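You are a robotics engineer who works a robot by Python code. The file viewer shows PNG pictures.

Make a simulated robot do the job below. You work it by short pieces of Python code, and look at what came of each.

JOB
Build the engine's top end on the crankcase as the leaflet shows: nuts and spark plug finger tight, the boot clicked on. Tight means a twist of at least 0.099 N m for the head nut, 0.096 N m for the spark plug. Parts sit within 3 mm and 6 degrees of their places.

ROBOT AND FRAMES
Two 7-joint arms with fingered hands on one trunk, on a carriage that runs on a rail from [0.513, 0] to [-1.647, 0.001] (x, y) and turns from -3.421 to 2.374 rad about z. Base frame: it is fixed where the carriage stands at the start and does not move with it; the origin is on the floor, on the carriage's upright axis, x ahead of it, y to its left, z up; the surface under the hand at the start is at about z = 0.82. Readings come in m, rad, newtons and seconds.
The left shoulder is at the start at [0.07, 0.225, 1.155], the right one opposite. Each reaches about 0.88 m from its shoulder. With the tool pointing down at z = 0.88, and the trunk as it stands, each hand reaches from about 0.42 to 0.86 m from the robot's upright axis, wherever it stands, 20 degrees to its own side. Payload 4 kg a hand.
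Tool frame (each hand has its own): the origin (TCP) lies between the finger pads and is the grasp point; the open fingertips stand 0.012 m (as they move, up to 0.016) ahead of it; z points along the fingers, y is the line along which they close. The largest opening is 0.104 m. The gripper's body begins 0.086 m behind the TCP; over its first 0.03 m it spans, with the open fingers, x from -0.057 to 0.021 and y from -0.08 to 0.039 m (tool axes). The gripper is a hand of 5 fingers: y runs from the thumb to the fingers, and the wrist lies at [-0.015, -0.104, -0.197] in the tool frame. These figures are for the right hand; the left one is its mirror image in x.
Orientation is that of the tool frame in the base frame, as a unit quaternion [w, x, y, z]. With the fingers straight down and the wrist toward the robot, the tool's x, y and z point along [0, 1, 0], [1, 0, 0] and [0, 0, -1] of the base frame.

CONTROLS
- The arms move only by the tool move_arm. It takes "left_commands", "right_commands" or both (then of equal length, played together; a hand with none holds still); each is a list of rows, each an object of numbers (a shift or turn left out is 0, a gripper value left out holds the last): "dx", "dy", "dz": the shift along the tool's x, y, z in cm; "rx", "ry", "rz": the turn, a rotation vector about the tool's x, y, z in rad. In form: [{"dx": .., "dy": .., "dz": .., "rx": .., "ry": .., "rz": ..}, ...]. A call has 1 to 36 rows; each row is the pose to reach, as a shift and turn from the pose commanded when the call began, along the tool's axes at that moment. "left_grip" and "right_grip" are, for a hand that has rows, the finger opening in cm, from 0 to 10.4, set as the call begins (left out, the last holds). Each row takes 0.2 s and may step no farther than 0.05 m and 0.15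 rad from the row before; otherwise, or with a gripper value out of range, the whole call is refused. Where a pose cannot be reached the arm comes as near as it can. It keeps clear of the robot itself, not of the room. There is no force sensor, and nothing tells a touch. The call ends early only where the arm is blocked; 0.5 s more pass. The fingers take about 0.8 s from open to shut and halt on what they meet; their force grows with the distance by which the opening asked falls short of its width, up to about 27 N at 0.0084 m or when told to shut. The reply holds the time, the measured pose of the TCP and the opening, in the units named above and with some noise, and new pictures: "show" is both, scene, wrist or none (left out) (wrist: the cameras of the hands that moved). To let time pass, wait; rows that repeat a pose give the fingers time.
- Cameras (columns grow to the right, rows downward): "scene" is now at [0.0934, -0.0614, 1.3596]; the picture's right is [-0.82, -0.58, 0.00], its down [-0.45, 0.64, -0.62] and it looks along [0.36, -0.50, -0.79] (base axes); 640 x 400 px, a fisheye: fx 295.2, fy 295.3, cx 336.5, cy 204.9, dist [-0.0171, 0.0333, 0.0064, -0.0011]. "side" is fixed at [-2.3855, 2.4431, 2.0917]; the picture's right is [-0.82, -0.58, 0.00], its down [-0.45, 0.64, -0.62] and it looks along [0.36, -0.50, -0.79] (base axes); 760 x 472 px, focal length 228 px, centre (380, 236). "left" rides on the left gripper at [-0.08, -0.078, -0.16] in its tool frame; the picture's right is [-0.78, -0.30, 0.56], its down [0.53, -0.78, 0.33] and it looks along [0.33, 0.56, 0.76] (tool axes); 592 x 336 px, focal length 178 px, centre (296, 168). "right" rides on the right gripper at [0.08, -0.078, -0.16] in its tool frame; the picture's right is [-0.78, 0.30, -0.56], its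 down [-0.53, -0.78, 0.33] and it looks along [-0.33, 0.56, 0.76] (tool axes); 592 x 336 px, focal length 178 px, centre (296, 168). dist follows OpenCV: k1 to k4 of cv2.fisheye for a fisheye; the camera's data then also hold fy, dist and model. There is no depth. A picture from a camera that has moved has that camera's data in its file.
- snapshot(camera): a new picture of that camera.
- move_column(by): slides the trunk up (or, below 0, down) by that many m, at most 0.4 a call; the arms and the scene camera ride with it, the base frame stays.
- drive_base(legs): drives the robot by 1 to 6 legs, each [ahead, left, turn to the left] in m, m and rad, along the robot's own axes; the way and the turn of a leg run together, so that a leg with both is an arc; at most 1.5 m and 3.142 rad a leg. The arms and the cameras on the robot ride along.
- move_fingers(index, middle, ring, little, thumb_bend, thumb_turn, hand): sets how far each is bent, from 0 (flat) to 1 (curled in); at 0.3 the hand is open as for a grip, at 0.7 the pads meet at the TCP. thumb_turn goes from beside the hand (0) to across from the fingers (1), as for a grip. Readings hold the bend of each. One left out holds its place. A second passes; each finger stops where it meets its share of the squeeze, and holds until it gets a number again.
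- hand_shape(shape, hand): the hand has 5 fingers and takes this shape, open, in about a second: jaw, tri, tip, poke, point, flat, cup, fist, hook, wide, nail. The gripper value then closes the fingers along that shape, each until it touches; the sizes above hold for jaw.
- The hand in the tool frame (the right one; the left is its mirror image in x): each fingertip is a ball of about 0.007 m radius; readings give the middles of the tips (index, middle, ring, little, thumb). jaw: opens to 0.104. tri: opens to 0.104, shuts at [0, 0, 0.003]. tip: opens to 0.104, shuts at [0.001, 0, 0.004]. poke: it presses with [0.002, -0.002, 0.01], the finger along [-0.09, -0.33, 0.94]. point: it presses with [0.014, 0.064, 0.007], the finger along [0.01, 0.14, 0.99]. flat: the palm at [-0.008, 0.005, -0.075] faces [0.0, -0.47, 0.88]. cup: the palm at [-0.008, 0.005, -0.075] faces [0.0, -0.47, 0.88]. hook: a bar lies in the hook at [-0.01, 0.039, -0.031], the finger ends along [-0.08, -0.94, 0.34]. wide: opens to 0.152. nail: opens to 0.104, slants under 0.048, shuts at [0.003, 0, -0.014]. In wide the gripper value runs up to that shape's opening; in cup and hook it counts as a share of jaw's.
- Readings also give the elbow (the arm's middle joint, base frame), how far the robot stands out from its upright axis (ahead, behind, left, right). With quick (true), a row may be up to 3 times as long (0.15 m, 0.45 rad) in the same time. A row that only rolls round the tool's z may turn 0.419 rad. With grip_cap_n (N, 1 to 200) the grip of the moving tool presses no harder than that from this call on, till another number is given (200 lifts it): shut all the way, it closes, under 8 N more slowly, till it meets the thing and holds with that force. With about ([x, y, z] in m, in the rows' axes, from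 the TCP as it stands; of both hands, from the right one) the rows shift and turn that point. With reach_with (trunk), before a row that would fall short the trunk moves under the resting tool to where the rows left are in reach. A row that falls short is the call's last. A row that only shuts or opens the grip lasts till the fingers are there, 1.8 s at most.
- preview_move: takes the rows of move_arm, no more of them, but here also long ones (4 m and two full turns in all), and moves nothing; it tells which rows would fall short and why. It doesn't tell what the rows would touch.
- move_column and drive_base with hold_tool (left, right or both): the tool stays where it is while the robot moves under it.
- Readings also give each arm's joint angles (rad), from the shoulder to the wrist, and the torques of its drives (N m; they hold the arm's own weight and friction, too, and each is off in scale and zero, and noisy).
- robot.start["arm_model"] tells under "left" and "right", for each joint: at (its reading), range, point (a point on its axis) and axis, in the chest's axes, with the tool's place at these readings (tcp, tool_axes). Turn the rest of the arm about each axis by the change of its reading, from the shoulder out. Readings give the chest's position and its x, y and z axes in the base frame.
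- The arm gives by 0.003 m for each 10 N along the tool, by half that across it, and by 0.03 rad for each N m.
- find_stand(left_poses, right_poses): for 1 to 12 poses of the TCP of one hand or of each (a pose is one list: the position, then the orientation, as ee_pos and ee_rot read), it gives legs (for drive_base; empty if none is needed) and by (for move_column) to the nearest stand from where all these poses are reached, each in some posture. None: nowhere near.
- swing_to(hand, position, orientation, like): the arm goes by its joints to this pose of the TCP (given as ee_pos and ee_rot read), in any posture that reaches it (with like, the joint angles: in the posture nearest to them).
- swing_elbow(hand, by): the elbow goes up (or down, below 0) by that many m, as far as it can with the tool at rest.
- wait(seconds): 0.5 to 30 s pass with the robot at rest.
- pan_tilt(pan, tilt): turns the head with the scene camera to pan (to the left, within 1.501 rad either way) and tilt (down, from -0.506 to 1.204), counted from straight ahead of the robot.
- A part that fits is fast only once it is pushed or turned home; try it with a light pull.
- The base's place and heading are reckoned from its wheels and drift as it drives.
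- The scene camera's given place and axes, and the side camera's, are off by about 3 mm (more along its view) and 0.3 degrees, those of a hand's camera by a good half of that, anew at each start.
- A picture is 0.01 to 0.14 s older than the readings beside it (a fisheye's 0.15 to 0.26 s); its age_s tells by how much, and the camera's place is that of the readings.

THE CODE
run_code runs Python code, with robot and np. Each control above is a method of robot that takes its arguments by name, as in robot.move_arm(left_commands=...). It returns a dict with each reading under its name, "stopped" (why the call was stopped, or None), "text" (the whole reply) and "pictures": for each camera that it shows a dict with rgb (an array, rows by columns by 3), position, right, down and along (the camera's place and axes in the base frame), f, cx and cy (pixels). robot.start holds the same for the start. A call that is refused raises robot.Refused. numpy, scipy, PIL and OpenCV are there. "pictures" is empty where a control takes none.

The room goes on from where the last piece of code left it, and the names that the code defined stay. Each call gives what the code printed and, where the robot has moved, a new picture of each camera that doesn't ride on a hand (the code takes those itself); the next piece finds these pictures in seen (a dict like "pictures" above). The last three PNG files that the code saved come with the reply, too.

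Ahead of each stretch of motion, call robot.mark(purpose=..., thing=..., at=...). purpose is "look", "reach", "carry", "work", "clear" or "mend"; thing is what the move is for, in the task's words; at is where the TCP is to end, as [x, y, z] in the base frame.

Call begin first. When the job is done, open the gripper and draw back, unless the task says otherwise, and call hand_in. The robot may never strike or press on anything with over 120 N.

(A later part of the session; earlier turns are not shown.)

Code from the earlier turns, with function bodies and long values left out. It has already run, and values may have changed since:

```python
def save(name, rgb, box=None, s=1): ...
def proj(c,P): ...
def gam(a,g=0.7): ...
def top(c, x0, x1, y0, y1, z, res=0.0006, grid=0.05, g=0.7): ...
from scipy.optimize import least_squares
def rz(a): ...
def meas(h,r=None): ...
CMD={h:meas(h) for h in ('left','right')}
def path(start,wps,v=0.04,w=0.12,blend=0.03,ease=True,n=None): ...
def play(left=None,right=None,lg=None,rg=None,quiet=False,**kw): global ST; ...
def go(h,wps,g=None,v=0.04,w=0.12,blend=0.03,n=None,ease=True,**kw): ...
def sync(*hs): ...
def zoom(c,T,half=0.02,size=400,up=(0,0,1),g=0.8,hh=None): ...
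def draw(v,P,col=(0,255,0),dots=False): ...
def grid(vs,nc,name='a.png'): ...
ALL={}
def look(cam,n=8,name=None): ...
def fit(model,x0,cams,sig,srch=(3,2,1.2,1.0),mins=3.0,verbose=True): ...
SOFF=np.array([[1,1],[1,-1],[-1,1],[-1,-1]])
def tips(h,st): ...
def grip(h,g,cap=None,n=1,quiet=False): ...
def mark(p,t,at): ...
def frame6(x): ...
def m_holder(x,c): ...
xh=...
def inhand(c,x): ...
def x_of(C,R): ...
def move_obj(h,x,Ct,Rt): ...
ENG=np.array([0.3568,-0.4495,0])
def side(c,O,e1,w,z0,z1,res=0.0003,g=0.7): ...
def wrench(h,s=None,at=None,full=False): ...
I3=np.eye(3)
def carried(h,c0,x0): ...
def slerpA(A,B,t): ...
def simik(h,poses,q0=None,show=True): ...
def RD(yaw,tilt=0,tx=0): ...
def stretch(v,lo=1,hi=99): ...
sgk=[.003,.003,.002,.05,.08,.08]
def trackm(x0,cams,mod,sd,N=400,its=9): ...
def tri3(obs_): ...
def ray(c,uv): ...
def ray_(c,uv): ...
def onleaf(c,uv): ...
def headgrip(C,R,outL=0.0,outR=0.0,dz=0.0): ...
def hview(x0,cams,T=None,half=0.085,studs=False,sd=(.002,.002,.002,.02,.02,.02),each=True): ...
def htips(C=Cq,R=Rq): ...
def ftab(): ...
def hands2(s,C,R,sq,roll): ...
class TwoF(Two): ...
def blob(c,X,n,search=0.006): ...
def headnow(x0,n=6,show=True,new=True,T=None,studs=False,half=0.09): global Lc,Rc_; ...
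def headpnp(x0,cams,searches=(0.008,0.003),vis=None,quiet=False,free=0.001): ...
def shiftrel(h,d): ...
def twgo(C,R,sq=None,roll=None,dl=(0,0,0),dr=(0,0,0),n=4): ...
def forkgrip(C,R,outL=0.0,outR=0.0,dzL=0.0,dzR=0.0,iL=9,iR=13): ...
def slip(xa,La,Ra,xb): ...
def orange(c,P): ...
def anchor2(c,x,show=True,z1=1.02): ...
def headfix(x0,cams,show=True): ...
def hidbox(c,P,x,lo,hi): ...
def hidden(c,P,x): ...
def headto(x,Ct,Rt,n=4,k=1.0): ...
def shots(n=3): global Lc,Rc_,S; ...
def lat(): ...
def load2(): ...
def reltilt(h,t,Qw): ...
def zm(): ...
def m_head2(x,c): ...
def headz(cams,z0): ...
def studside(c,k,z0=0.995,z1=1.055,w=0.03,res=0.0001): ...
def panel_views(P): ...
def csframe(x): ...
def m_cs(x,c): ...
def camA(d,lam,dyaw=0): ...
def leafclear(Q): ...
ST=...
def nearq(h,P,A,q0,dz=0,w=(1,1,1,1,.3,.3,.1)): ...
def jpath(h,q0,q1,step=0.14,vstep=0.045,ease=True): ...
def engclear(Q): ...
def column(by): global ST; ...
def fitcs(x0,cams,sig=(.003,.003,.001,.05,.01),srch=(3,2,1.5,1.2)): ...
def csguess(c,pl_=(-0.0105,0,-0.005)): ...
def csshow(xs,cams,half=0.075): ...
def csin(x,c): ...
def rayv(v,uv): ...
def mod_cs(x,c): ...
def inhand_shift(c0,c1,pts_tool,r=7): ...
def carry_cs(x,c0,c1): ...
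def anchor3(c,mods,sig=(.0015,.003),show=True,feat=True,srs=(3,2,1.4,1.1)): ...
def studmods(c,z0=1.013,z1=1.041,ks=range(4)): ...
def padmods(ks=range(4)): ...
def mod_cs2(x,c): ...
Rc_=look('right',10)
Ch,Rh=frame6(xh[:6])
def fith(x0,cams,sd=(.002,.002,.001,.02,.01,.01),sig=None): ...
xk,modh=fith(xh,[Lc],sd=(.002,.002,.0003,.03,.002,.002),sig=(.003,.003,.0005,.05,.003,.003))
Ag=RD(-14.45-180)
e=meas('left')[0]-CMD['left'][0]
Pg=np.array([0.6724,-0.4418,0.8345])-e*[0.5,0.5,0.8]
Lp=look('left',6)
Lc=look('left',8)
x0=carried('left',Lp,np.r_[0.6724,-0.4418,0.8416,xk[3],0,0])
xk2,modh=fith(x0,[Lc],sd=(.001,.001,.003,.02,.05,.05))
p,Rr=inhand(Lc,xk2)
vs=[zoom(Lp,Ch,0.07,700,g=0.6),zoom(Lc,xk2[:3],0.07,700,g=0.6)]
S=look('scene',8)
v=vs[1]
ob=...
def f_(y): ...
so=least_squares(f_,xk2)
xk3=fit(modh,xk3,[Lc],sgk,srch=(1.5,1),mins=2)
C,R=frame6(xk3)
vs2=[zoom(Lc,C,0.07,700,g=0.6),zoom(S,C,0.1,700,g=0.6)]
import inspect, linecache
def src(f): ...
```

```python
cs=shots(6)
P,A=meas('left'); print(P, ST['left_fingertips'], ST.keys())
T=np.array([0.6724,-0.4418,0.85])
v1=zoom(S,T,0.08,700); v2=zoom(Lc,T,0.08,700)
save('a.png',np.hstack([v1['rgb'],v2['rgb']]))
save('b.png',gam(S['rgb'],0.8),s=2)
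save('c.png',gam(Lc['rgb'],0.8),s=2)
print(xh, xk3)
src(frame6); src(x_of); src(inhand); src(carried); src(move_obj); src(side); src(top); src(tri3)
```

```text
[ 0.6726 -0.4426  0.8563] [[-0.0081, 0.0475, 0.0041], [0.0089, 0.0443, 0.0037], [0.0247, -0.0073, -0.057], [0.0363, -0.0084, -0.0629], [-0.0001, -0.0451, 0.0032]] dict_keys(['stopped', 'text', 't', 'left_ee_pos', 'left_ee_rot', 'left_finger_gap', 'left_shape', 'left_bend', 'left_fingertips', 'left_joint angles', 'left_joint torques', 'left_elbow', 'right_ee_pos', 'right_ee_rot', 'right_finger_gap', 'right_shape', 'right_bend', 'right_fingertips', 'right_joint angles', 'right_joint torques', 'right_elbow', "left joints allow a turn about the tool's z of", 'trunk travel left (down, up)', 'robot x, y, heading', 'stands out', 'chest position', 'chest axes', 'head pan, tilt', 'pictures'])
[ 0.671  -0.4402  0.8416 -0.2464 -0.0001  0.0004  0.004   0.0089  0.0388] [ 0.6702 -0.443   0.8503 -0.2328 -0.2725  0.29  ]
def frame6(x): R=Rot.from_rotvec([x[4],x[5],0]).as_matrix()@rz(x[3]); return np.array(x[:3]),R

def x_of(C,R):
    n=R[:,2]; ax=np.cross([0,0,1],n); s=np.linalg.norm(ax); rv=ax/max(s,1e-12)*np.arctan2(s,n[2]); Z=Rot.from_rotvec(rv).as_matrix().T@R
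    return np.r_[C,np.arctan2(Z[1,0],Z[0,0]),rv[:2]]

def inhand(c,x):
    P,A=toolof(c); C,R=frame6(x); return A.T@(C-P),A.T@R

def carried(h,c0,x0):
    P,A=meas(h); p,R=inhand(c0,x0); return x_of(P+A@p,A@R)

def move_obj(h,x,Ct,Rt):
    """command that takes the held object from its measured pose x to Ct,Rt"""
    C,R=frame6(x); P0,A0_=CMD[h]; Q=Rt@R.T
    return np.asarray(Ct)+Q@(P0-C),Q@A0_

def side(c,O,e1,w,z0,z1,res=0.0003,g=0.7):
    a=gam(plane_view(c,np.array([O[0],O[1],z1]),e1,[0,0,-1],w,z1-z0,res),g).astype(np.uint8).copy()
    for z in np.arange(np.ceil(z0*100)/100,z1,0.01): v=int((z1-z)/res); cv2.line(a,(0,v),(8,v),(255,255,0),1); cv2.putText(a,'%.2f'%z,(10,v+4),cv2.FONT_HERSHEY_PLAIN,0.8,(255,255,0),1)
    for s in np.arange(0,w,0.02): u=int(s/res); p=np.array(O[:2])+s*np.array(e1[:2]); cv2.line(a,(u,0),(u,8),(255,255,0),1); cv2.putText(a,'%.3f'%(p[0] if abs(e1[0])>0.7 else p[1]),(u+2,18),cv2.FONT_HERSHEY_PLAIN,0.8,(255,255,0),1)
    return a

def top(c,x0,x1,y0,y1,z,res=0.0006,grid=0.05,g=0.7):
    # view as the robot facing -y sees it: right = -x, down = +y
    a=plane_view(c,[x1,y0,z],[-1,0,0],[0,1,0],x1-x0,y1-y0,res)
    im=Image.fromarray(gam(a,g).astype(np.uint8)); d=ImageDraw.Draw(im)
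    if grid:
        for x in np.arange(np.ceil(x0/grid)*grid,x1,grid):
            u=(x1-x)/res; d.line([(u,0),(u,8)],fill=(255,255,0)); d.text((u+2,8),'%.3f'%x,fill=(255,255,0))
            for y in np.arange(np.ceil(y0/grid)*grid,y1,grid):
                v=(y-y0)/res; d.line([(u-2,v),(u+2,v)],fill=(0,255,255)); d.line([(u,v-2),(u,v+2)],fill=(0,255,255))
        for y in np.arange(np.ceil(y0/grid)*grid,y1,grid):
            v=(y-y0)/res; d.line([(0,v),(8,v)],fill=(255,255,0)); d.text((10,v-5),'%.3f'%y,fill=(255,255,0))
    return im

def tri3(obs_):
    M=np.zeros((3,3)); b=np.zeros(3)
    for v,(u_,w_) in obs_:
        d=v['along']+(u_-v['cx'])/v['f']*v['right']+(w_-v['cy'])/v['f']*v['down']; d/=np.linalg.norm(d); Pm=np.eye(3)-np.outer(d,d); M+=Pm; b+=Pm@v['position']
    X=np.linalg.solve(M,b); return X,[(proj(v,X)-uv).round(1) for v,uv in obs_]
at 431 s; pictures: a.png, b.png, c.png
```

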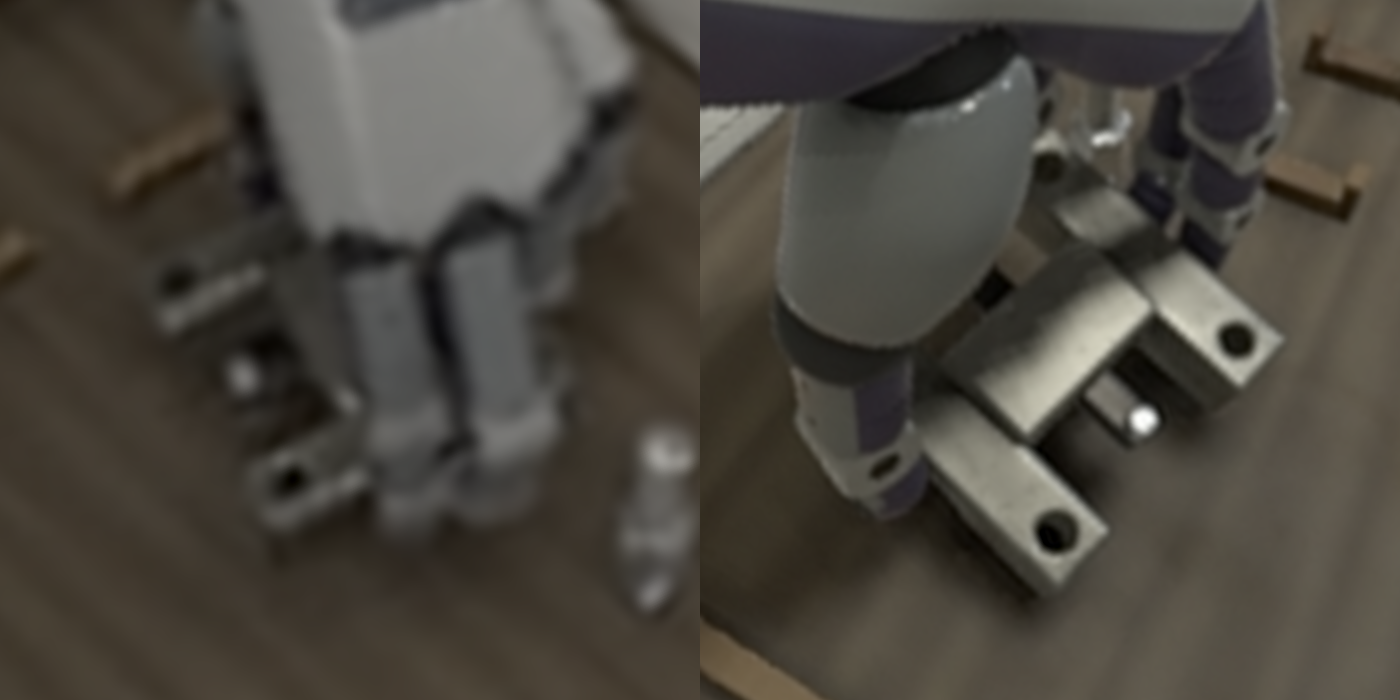

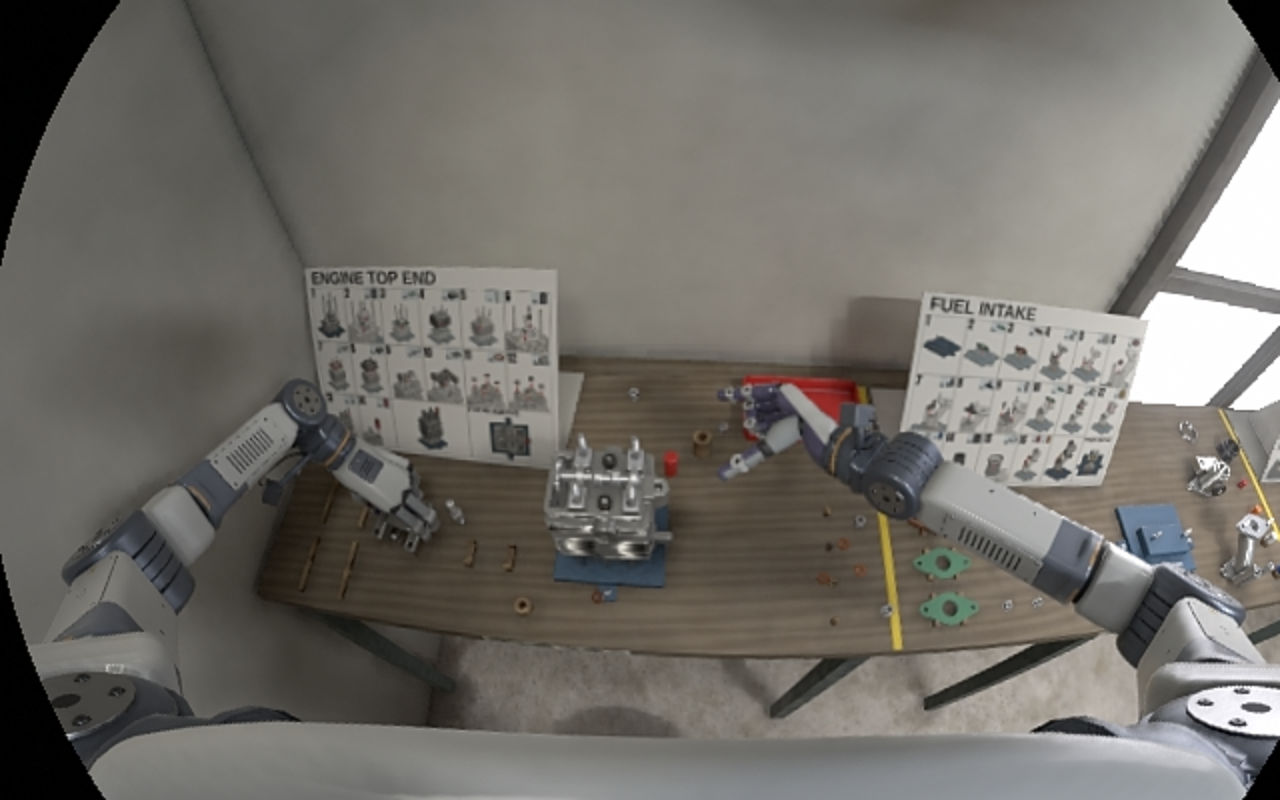

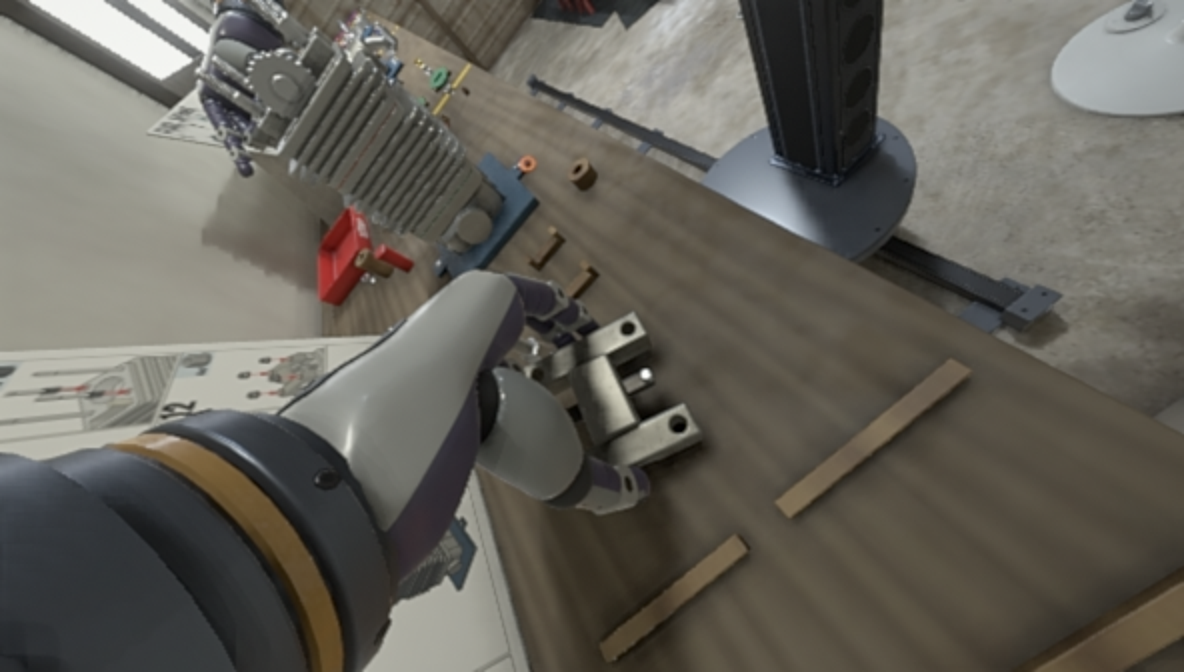

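```python
obsH=[(v2,(0.03,0.03),(355,531)),(v2,(-0.03,0.03),(537,340)),(v2,(-0.03,-0.03),(350,167)),(v1,(0.03,0.03),(177,283)),(v1,(-0.03,0.03),(290,479))]
def resH(x,wS=0.4):
    C,R=frame6(x); r=[]
    for v,(a,b),uv in obsH:
        r.append((proj(v,C+R@np.array([a,b,0]))-uv)*(wS if v is v1 else 1))
    return np.concatenate(r)
s=least_squares(resH,np.r_[0.672,-0.442,0.86,-0.25,0,0],x_scale=[.001]*3+[.01]*3); print(s.x,resH(s.x,1).round(1))
xq=s.x
print(tri3([(v2,(355,531)),(v1,(177,283))]),tri3([(v2,(537,340)),(v1,(290,479))]))
C,R=frame6(xq); print(R, [ (C+R@np.array([a,b,-0.0205])).round(4) for a in(-.039,.039) for b in (-.039,.039)])
w1=zoom(S,T,0.08,700); w2=zoom(Lc,T,0.08,700)
for w in (w1,w2): draw(w,m_holder(np.r_[xq,xh[6:]],None)[0],dots=True)
save('a.png',np.hstack([w1['rgb'],w2['rgb']]))
print(wrench('left'))
```

```text
[ 0.6745 -0.4403  0.8603 -0.2333 -0.2413  0.1078] [ -0.7  -2.7   0.3   1.2  -2.3  -0.6  -6.    8.8 -13.4   3.4]
(array([ 0.7106, -0.4198,  0.8523]), [array([-4.8, -4.8]), array([-5. ,  2.9])]) (array([ 0.651 , -0.4065,  0.8538]), [array([-4.5, -4.1]), array([-5.3,  3.1])])
[[ 0.9703  0.2173  0.1066]
 [-0.2371  0.9418  0.2385]
 [-0.0486 -0.2567  0.9653]] [array([ 0.626 , -0.4727,  0.8524]), array([ 0.6429, -0.3992,  0.8324]), array([ 0.7017, -0.4912,  0.8486]), array([ 0.7186, -0.4177,  0.8286])]
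[-0.2105 -0.1488  1.1097]
at 431 s; pictures: a.png
```

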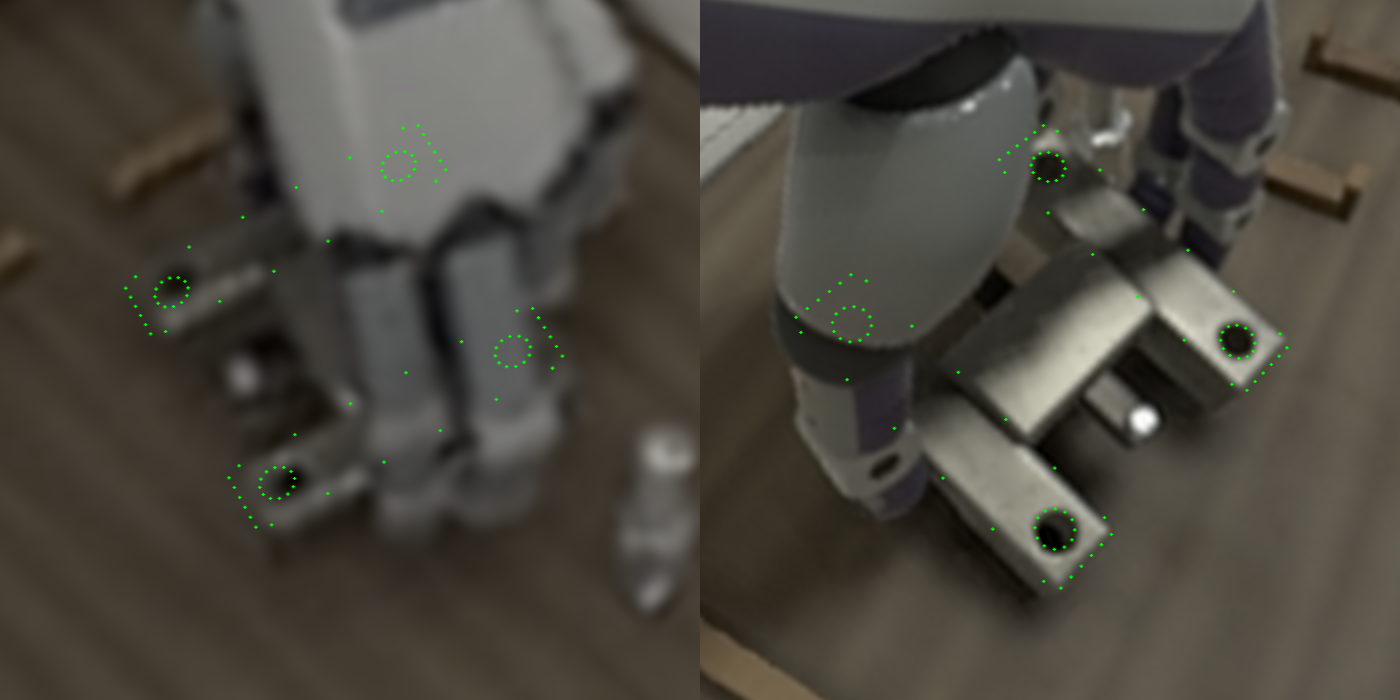

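```python
C,R=frame6(xq)
print(((tips('left',ST)-C)@R*1000).round(1))
print(ST['left_bend'])
for k in list(ALL)[-30:]:
    c=ALL[k]; st=c.get('st')
    if st: print(k,round(st['t'],1),np.round(st['left_ee_pos'],4),np.round(st['left_fingertips'],4)[[0,1,4]].tolist())
```

```text
[[-48.2   8.4  -8.5]
 [-45.3  -8.2 -12.4]
 [  3.1 -40.2  44.4]
 [  3.8 -53.   47.2]
 [ 44.1  -1.7  -5.7]]
[0.4, 0.42, 0.96, 0.97, 0.4, 0.99]
L429 393.4 [ 0.3926 -0.4577  1.0685] [[-0.0119, 0.0976, -0.0276], [0.0112, 0.1094, -0.0243], [-0.0408, 0.0556, -0.0474]]
R430 393.4 [ 0.3926 -0.4577  1.0685] [[-0.0119, 0.0976, -0.0276], [0.0112, 0.1094, -0.0243], [-0.0408, 0.0556, -0.0474]]
L431 393.4 [ 0.3926 -0.4577  1.0685] [[-0.0119, 0.0976, -0.0276], [0.0112, 0.1094, -0.0243], [-0.0408, 0.0556, -0.0474]]
R432 393.4 [ 0.3926 -0.4577  1.0685] [[-0.0119, 0.0976, -0.0276], [0.0112, 0.1094, -0.0243], [-0.0408, 0.0556, -0.0474]]
S433 399.2 [ 0.4701 -0.4586  1.1622] [[-0.0089, 0.0582, 0.0034], [0.0096, 0.0586, 0.0046], [-0.001, -0.0587, 0.0026]]
S434 399.2 [ 0.4701 -0.4586  1.1622] [[-0.0089, 0.0582, 0.0034], [0.0096, 0.0586, 0.0046], [-0.001, -0.0587, 0.0026]]
L435 399.2 [ 0.4701 -0.4586  1.1622] [[-0.0089, 0.0582, 0.0034], [0.0096, 0.0586, 0.0046], [-0.001, -0.0587, 0.0026]]
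R436 399.2 [ 0.4701 -0.4586  1.1622] [[-0.0089, 0.0582, 0.0034], [0.0096, 0.0586, 0.0046], [-0.001, -0.0587, 0.0026]]
L437 405.7 [ 0.4002 -0.585   0.9642] [[-0.0091, 0.025, 0.0035], [0.0091, 0.0249, 0.0042], [-0.0002, -0.0259, 0.0028]]
L438 407.4 [ 0.3868 -0.5629  0.863 ] [[-0.0091, 0.0217, 0.0045], [0.0087, 0.0218, 0.0042], [-0.0002, -0.0229, 0.0025]]
L439 410.7 [ 0.3866 -0.5588  0.8374] [[-0.0087, 0.0122, 0.0034], [0.0077, 0.0133, 0.004], [-0.0006, -0.0152, 0.0021]]
L440 412.0 [ 0.3868 -0.5655  0.8553] [[-0.0088, 0.0109, 0.004], [0.0086, 0.0118, 0.0037], [-0.0014, -0.0153, 0.0027]]
R441 412.0 [ 0.3868 -0.5655  0.8553] [[-0.0088, 0.0109, 0.004], [0.0086, 0.0118, 0.0037], [-0.0014, -0.0153, 0.0027]]
S442 412.0 [ 0.3868 -0.5655  0.8553] [[-0.0088, 0.0109, 0.004], [0.0086, 0.0118, 0.0037], [-0.0014, -0.0153, 0.0027]]
L443 413.0 [ 0.3868 -0.5654  0.855 ] [[-0.0075, 0.0107, 0.0041], [0.0102, 0.012, 0.0043], [-0.0014, -0.0153, 0.0027]]
R444 413.0 [ 0.3868 -0.5654  0.855 ] [[-0.0075, 0.0107, 0.0041], [0.0102, 0.012, 0.0043], [-0.0014, -0.0153, 0.0027]]
L445 417.3 [ 0.3678 -0.4486  1.0653] [[-0.0091, 0.0104, 0.0035], [0.0088, 0.0112, 0.0033], [-0.0014, -0.0153, 0.0027]]
R446 417.3 [ 0.3678 -0.4486  1.0653] [[-0.0091, 0.0104, 0.0035], [0.0088, 0.0112, 0.0033], [-0.0014, -0.0153, 0.0027]]
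L447 419.5 [ 0.3671 -0.4474  1.0168] [[-0.0091, 0.0104, 0.0035], [0.0088, 0.0112, 0.0033], [-0.0014, -0.0153, 0.0027]]
R448 419.5 [ 0.3671 -0.4474  1.0168] [[-0.0091, 0.0104, 0.0035], [0.0088, 0.0112, 0.0033], [-0.0014, -0.0153, 0.0027]]
L449 422.6 [ 0.3771 -0.4475  1.0754] [[-0.0093, 0.0191, 0.0043], [0.0086, 0.0188, 0.0042], [0.0003, -0.0202, 0.0028]]
R450 422.6 [ 0.3771 -0.4475  1.0754] [[-0.0093, 0.0191, 0.0043], [0.0086, 0.0188, 0.0042], [0.0003, -0.0202, 0.0028]]
L451 426.3 [ 0.6712 -0.4396  0.8723] [[-0.009, 0.0539, 0.0053], [0.0079, 0.0538, 0.0048], [-0.0002, -0.0558, 0.0037]]
L452 429.6 [ 0.6731 -0.4423  0.8337] [[-0.0075, 0.0453, 0.0037], [0.0084, 0.043, 0.0039], [0.0003, -0.0424, 0.0032]]
L453 431.0 [ 0.6726 -0.4426  0.8563] [[-0.0081, 0.0475, 0.0041], [0.0089, 0.0443, 0.0037], [-0.0001, -0.0451, 0.0032]]
S454 431.0 [ 0.6726 -0.4426  0.8563] [[-0.0081, 0.0475, 0.0041], [0.0089, 0.0443, 0.0037], [-0.0001, -0.0451, 0.0032]]
S455 431.0 [ 0.6726 -0.4426  0.8563] [[-0.0081, 0.0475, 0.0041], [0.0089, 0.0443, 0.0037], [-0.0001, -0.0451, 0.0032]]
S456 431.0 [ 0.6726 -0.4426  0.8563] [[-0.0081, 0.0475, 0.0041], [0.0089, 0.0443, 0.0037], [-0.0001, -0.0451, 0.0032]]
L457 431.0 [ 0.6726 -0.4426  0.8563] [[-0.0081, 0.0475, 0.0041], [0.0089, 0.0443, 0.0037], [-0.0001, -0.0451, 0.0032]]
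R458 431.0 [ 0.6726 -0.4426  0.8563] [[-0.0081, 0.0475, 0.0041], [0.0089, 0.0443, 0.0037], [-0.0001, -0.0451, 0.0032]]
at 431 s; pictures: none, as the robot has not moved
```

```python
sync('left')
def objpose(x,Ct,Rt): return move_obj('left',x,Ct,Rt)
C0,R0=frame6(xq)
wp=[objpose(xq,C0+[-0.005,-0.002,0.085],slerpA(R0,I3,0.3)),objpose(xq,[0.53,-0.448,1.085],slerpA(R0,I3,0.8)),objpose(xq,[ENG[0]+0.002,ENG[1],1.088],I3)]
pp=path(CMD['left'],wp,0.04,0.12,0.04)
print(len(pp)); o=simik('left',pp+[objpose(xq,[ENG[0],ENG[1],1.03],I3)])
for P_,A_ in pp[::2]:
    p,Rr=CMD['left'][1].T@(C0-CMD['left'][0]),CMD['left'][1].T@R0
    Cc=P_+A_@p; Rc=A_@Rr
    pts=[Cc+Rc@np.array([a,b,-0.021]) for a in (-.05,-.039,.039) for b in (-.039,0,.039)]
    print(Cc.round(3), round(min(engclear(q) for q in pts),3), round(min(np.linalg.norm(q-[0.597,-0.463,min(q[2],0.887)]) for q in pts),3), round(leafclear(P_+A_@np.array([0.015,-0.104,-0.197])),3))
```

```text
13
[[ 0.6742  0.9235 -1.0338  1.0733  1.8672 -1.3541 -1.9682  0.7627 -0.1963  1.2112]
 [ 0.7086  0.9788 -1.0292  1.1781  1.8735 -1.3895 -1.8413  0.7742 -0.1919  1.2276]
 [ 0.7439  1.0152 -1.0252  1.2776  1.877  -1.4156 -1.7111  0.7814 -0.1899  1.2401]
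 [ 0.7788  1.031  -1.0234  1.3759  1.8754 -1.4292 -1.5733  0.7845 -0.1914  1.2482]
 [ 0.8168  1.0299 -1.0228  1.4651  1.8709 -1.4399 -1.4329  0.7845 -0.1963  1.2534]
 [ 0.8601  1.0173 -1.0219  1.5391  1.8682 -1.4555 -1.2955  0.7824 -0.2043  1.2575]
 [ 0.9072  0.9935 -1.0211  1.5991  1.8675 -1.4738 -1.1611  0.7781 -0.215   1.2608]
 [ 0.9464  0.9531 -1.0264  1.6447  1.8592 -1.479  -1.0377  0.7703 -0.2286  1.2608]
 [ 0.9722  0.8953 -1.0414  1.6769  1.8365 -1.4652 -0.9289  0.7582 -0.2444  1.2567]
 [ 0.9888  0.8239 -1.0643  1.6949  1.8015 -1.44   -0.8322  0.7419 -0.2616  1.2498]
 [ 1.0063  0.7464 -1.089   1.6999  1.7653 -1.4173 -0.7411  0.7228 -0.2793  1.2436]
 [ 1.0243  0.6638 -1.1146  1.6918  1.7293 -1.3967 -0.6565  0.7009 -0.297   1.2383]
 [ 1.0333  0.6209 -1.1274  1.6828  1.7117 -1.387  -0.617   0.689  -0.3056  1.2361]
 [ 0.953   0.5988 -1.1675  1.6128  1.6552 -1.3156 -0.7045  0.682  -0.2968  1.2134]] [ 0.953   0.5988 -1.1675  1.6128  1.6552 -1.3156 -0.7045  0.682  -0.2968  1.2134]
[ 0.673 -0.441  0.879] 0.186 0.02 0.203
[ 0.658 -0.443  0.95 ] 0.173 0.052 0.229
[ 0.609 -0.445  1.006] 0.126 0.105 0.246
[ 0.556 -0.447  1.059] 0.081 0.15 0.265
[ 0.491 -0.448  1.086] 0.053 0.19 0.274
[ 0.415 -0.449  1.087] 0.021 0.229 0.269
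[ 0.359 -0.45   1.088] 0.021 0.269 0.265
at 431 s; pictures: none, as the robot has not moved
```

```python
anchor3(Rc_,studmods(Rc_)+padmods()); ownR=Rc_['own'].copy()
Lh0=Lc; 
mark('carry','cam holder',[ENG[0],ENG[1],1.022])
r=play(left=pp); cs=shots(4)
xk=carried('left',Lh0,xq); print(xk, ST['left_fingertips'], wrench('left'))
T=np.r_[ENG[:2],1.06]
vs=[zoom(c,T,0.075,640) for c in cs]
for v in vs:
    draw(v,m_holder(np.r_[xk,xh[6:]],None)[0],dots=True)
save('a.png',np.hstack([v['rgb'] for v in vs]))
```

```text
anchor R458 3 203 [ 0.9  1.6  0.7 -0.2  3.6  0.6]
t 434.2 stopped: None
  left [ 0.3614 -0.4485  1.082 ] err [ 3.7  2.6 -1.4] [ 0.1  0.1 -0.4] gap 0.0743 F [-0.5  0.  -0.6] q [1.02, 0.62, -1.11, 1.68, 1.71, -1.4, -0.63]
[ 0.3616 -0.4453  1.0875 -0.008  -0.0002  0.0006] [[-0.0084, 0.043, 0.0041], [0.0085, 0.0426, 0.0044], [0.0252, -0.0069, -0.0551], [0.0357, -0.0096, -0.0618], [0.0004, -0.0439, 0.0031]] [-0.5467  0.0484 -0.6142]
at 434 s; pictures: scene, side, a.png
```

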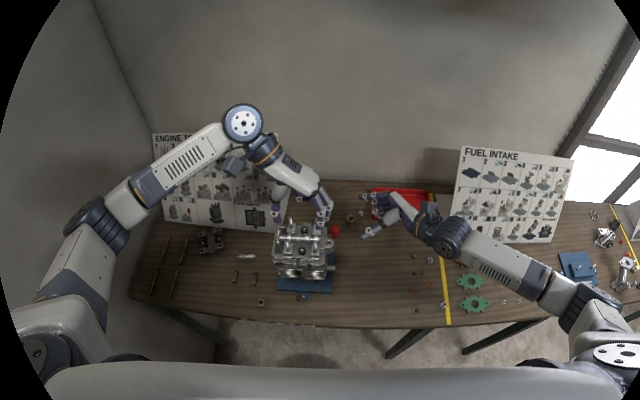

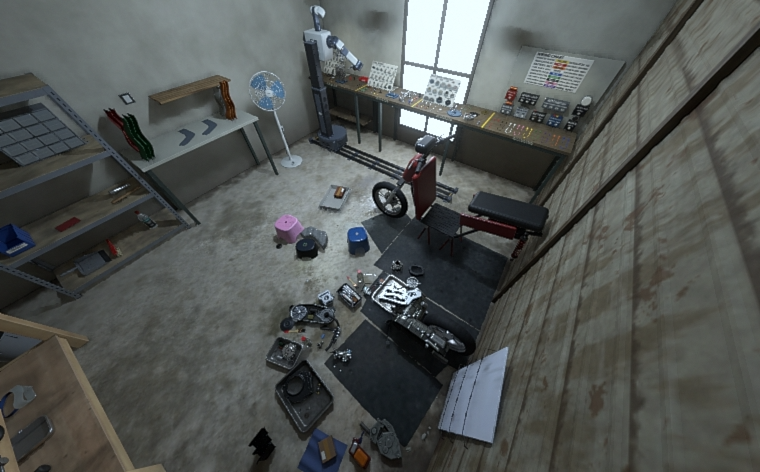

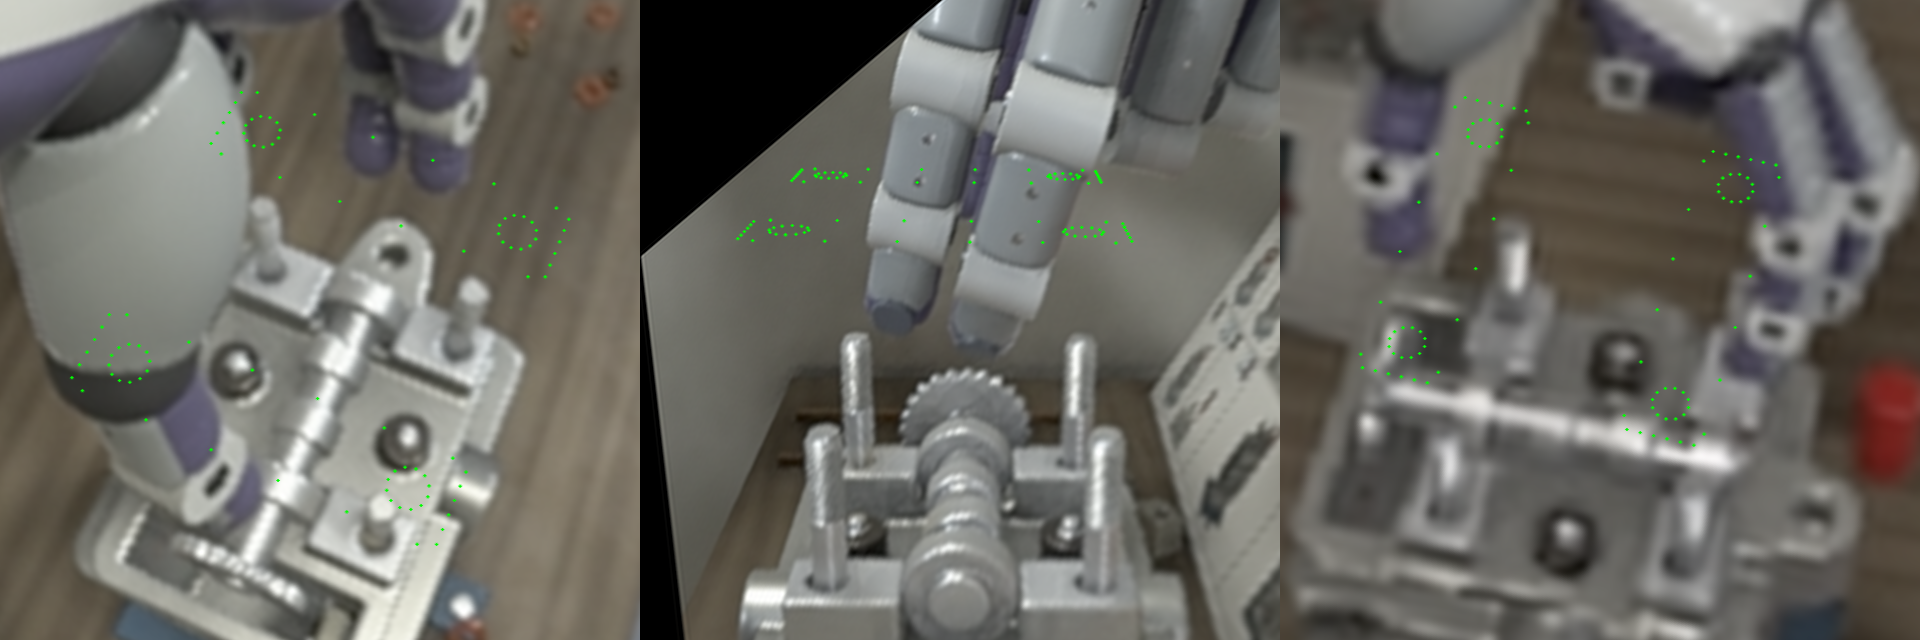

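```python
S=look('scene',8)
v=zoom(S,[0.64,-0.46,0.83],0.13,900,g=0.7); save('a.png',v['rgb'])
top(S,0.45,0.85,-0.6,-0.3,0.83,res=0.0004).save('b.png')
save('c.png',gam(Lc['rgb'],0.8),s=2)
```

```text
at 434 s; pictures: a.png, b.png, c.png
```

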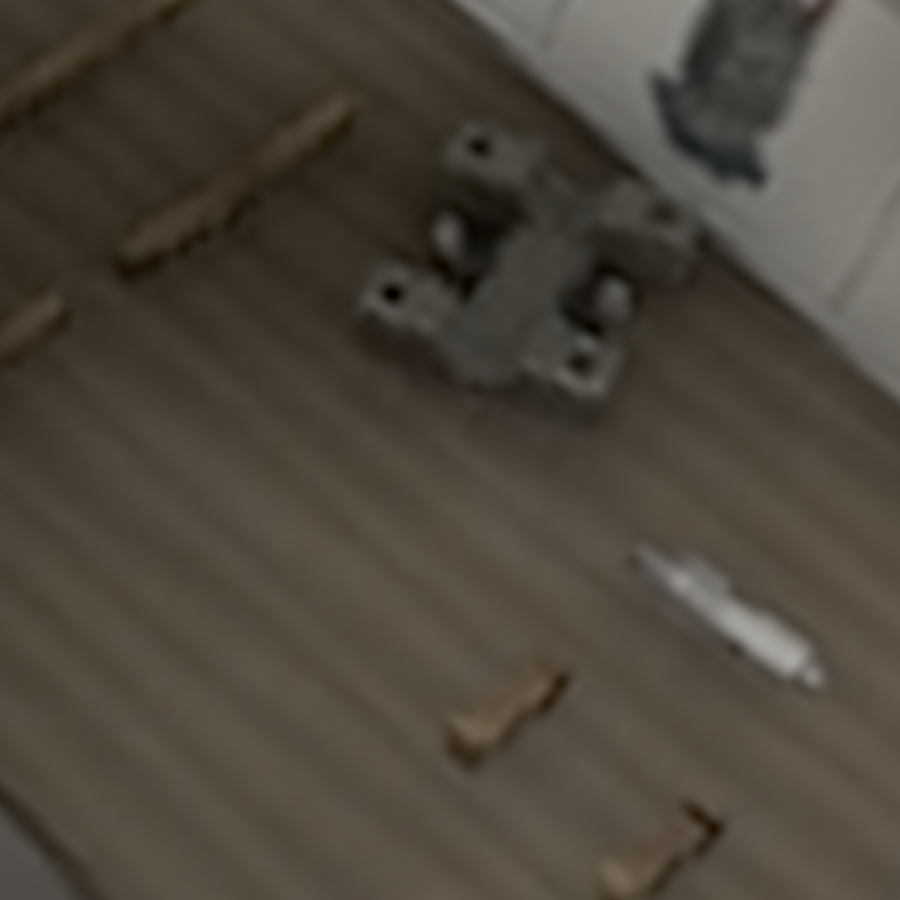

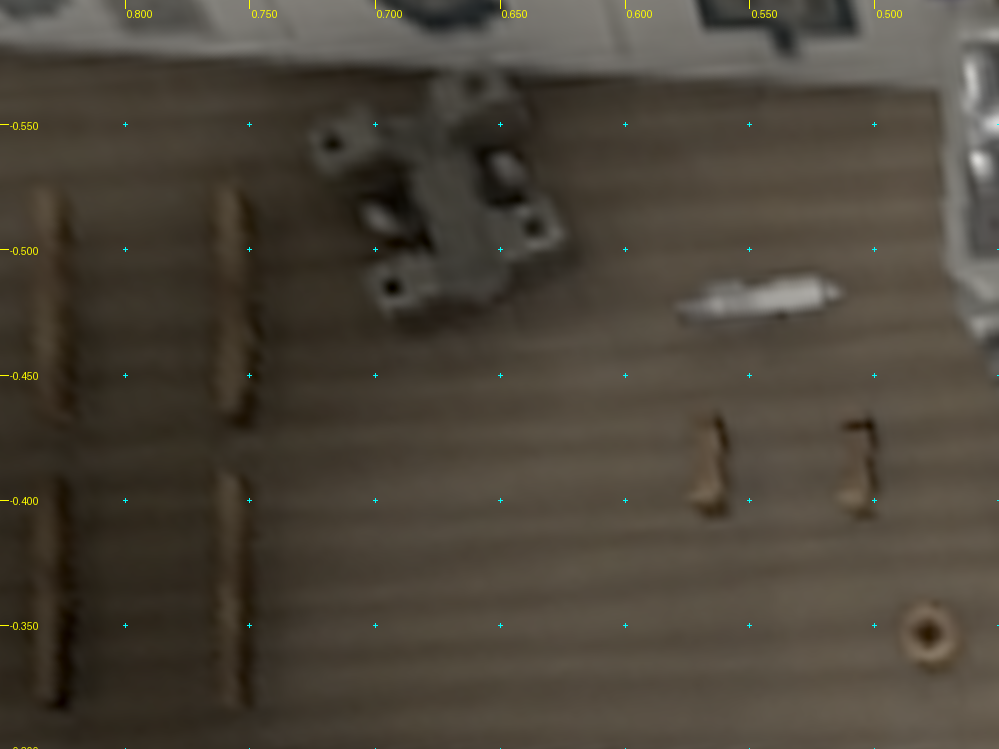

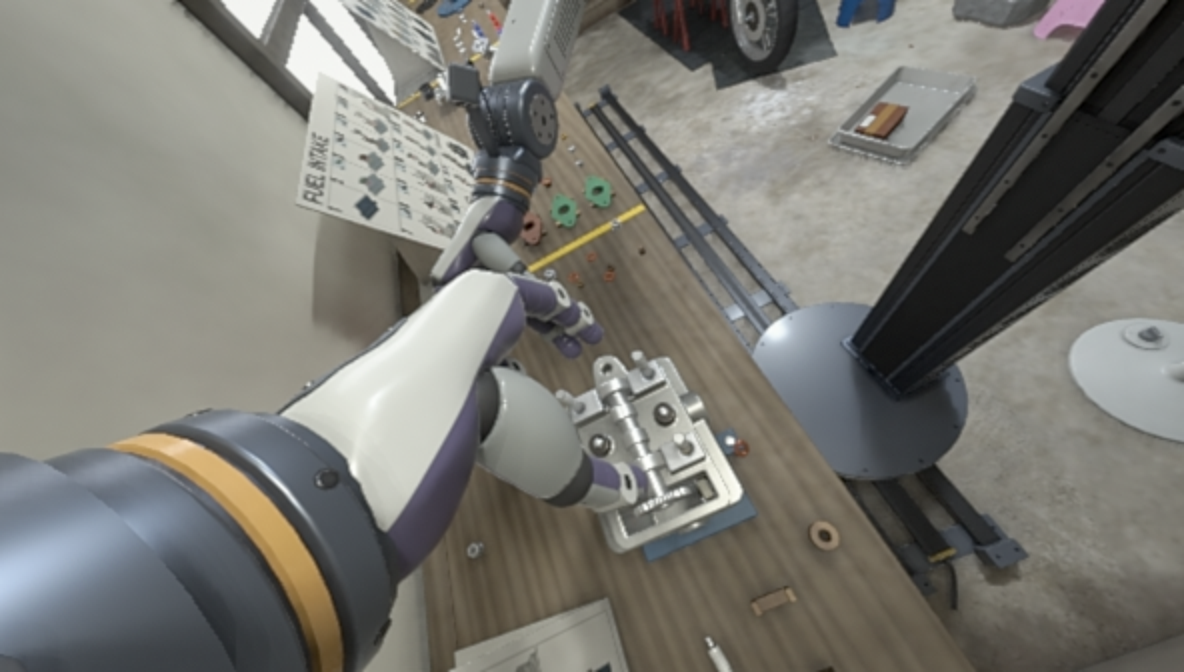

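```python
T=np.array([0.6724,-0.4418,0.838])
vs=[stretch(zoom(ALL[k],T+[0,0,dz],0.065,640),0.5,99.5) for k,dz in (('L451',0),('L452',0),('L453',0.018))]
save('a.png',np.hstack([v['rgb'] for v in vs]))
# other earlier views of the holder on the bench
cand=[]
for k,c in ALL.items():
    if c.get('cam') in('left','right') and 'st' in c and c['st']['t']<426:
        d=T-c['position']; dist=np.linalg.norm(d); z=d@c['along']
        if z>0.05:
            uv=proj(c,T)
            if 20<uv[0]<572 and 20<uv[1]<316: cand.append((round(float(dist),3),k,round(float(c['st']['t'])),np.round(-d/dist,2).tolist()))
print(sorted(cand)[:30])
```

```text
[(0.165, 'L154', 63, [0.31, -0.03, 0.95]), (0.17, 'L151', 60, [0.29, -0.03, 0.96]), (0.17, 'L152', 60, [0.29, -0.03, 0.96]), (0.172, 'L153', 61, [0.29, -0.01, 0.96]), (0.181, 'L334', 317, [-0.47, -0.06, 0.88]), (0.19, 'L164', 86, [0.26, 0.5, 0.83]), (0.192, 'L160', 75, [0.23, -0.12, 0.97]), (0.199, 'L338', 320, [-0.44, -0.05, 0.9]), (0.2, 'L335', 319, [-0.44, -0.05, 0.9]), (0.2, 'L336', 319, [-0.44, -0.05, 0.9]), (0.202, 'L345', 326, [-0.13, 0.46, 0.88]), (0.202, 'L346', 328, [-0.35, 0.55, 0.76]), (0.203, 'L150', 58, [0.24, -0.04, 0.97]), (0.204, 'L333', 315, [-0.43, -0.05, 0.9]), (0.206, 'L343', 325, [-0.12, 0.45, 0.88]), (0.206, 'L344', 325, [-0.12, 0.45, 0.88]), (0.21, 'L163', 85, [0.24, 0.44, 0.86]), (0.211, 'L155', 65, [0.24, -0.02, 0.97]), (0.213, 'L165', 89, [0.23, 0.44, 0.87]), (0.219, 'L158', 68, [-0.3, 0.34, 0.89]), (0.22, 'L339', 322, [-0.38, 0.13, 0.91]), (0.22, 'L341', 322, [-0.38, 0.13, 0.91]), (0.224, 'L347', 330, [-0.26, 0.45, 0.85]), (0.224, 'L348', 330, [-0.26, 0.45, 0.85]), (0.224, 'L349', 330, [-0.26, 0.45, 0.85]), (0.228, 'L328', 312, [-0.39, -0.02, 0.92]), (0.242, 'L311', 290, [0.09, 0.79, 0.61]), (0.245, 'L314', 294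, [0.13, 0.79, 0.6]), (0.246, 'L296', 264, [0.15, 0.79, 0.6]), (0.246, 'L316', 299, [0.16, 0.75, 0.64])]
at 434 s; pictures: a.png
```

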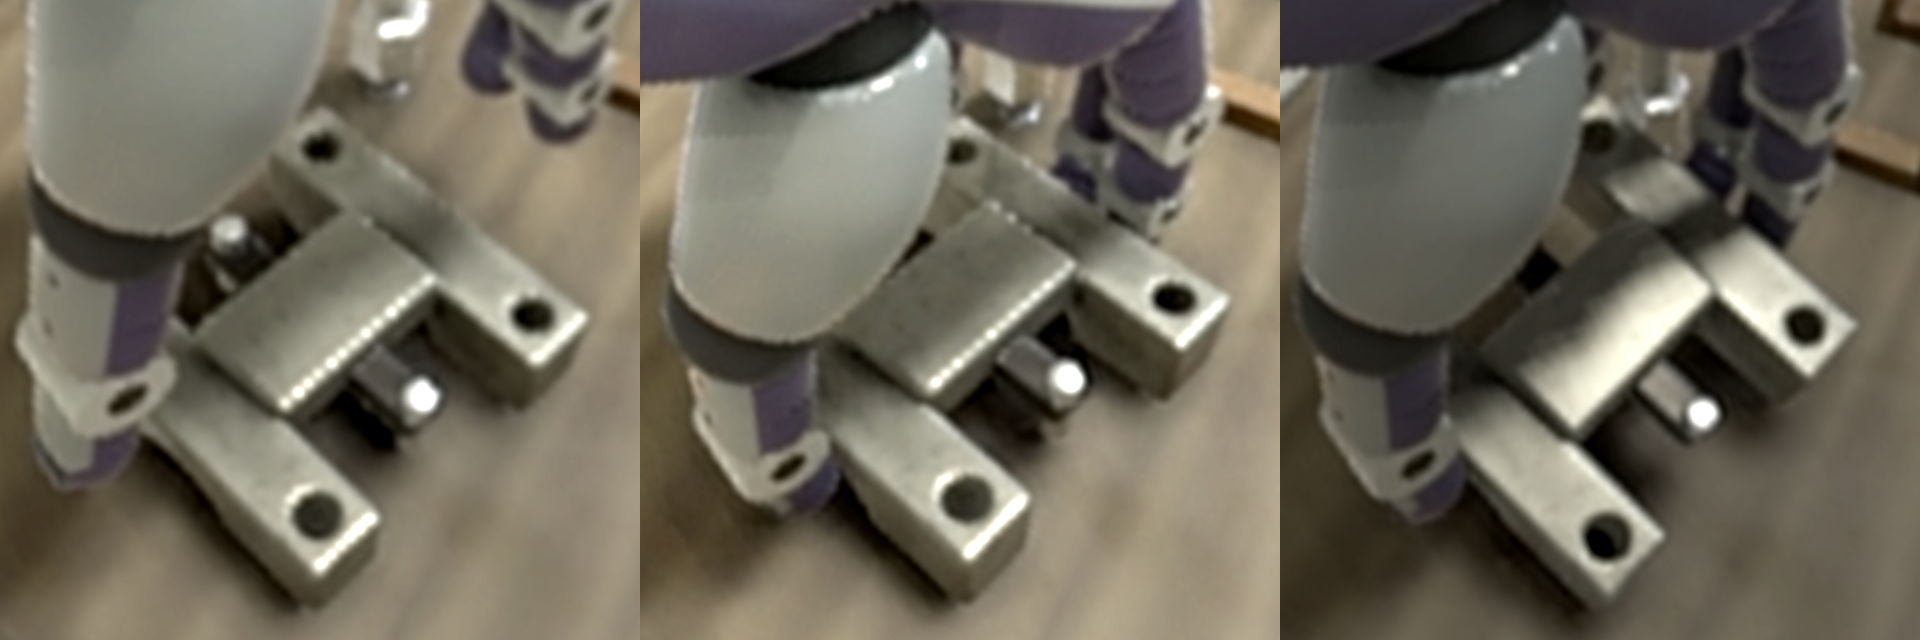

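```python
lo=[c_ for c_ in sorted(cand) if c_[3][2]<0.75]
print(lo[:40])
ks=['L311','L314','L296','L316','L334','L346','L164','L338']
vs=[stretch(zoom(ALL[k],T,0.06,480),0.5,99.5) for k in ks]
grid(vs,4,'a.png')
```

```text
[(0.242, 'L311', 290, [0.09, 0.79, 0.61]), (0.245, 'L314', 294, [0.13, 0.79, 0.6]), (0.246, 'L296', 264, [0.15, 0.79, 0.6]), (0.246, 'L316', 299, [0.16, 0.75, 0.64]), (0.247, 'L310', 287, [0.19, 0.78, 0.6]), (0.251, 'L313', 291, [0.18, 0.79, 0.59]), (0.259, 'L315', 298, [0.15, 0.71, 0.69]), (0.26, 'L309', 286, [0.16, 0.74, 0.65]), (0.264, 'L273', 237, [-0.47, 0.65, 0.6]), (0.27, 'L120', 27, [-0.75, 0.3, 0.58]), (0.27, 'L122', 28, [-0.76, 0.3, 0.58]), (0.273, 'L295', 263, [0.22, 0.73, 0.64]), (0.277, 'L294', 262, [0.23, 0.72, 0.66]), (0.289, 'L270', 236, [-0.43, 0.6, 0.67]), (0.337, 'L191', 144, [-0.69, 0.19, 0.7]), (0.339, 'L187', 134, [-0.69, 0.2, 0.69]), (0.339, 'L189', 139, [-0.69, 0.19, 0.7]), (0.349, 'L134', 41, [-0.78, 0.28, 0.56]), (0.349, 'L135', 41, [-0.78, 0.28, 0.56]), (0.451, 'L290', 254, [-0.68, 0.23, 0.7]), (0.452, 'L292', 257, [-0.68, 0.23, 0.7]), (0.452, 'L300', 272, [-0.67, 0.23, 0.7]), (0.452, 'L304', 275, [-0.69, 0.23, 0.69]), (0.457, 'L306', 276, [-0.67, 0.23, 0.7]), (0.515, 'L447', 420, [-0.76, 0.21, 0.62]), (0.519, 'L170', 97, [-0.66, 0.11, 0.74]), (0.519, 'L172', 98, [-0.66, 0.11, 0.74]), (0.524, 'L357', 339, [-0.79, 0.15, 0.59]), (0.524, 'L359', 340, [-0.79, 0.15, 0.59]), (0.525, 'L274', 241, [-0.62, 0.26, 0.74]), (0.525, 'L276', 241, [-0.62, 0.26, 0.74]), (0.529, 'L176', 104, [-0.71, 0.13, 0.69]), (0.529, 'L178', 106, [-0.76, 0.14, 0.63]), (0.535, 'L168', 95, [-0.67, 0.12, 0.73]), (0.537, 'L355', 336, [-0.78, 0.14, 0.62]), (0.54, 'R224', 195, [-0.83, -0.1, 0.55]), (0.542, 'R226', 197, [-0.84, -0.06, 0.54]), (0.542, 'R228', 197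, [-0.84, -0.06, 0.54]), (0.542, 'R329', 314, [-0.88, -0.01, 0.47]), (0.544, 'L353', 335, [-0.76, 0.14, 0.63])]
at 434 s; pictures: a.png
```

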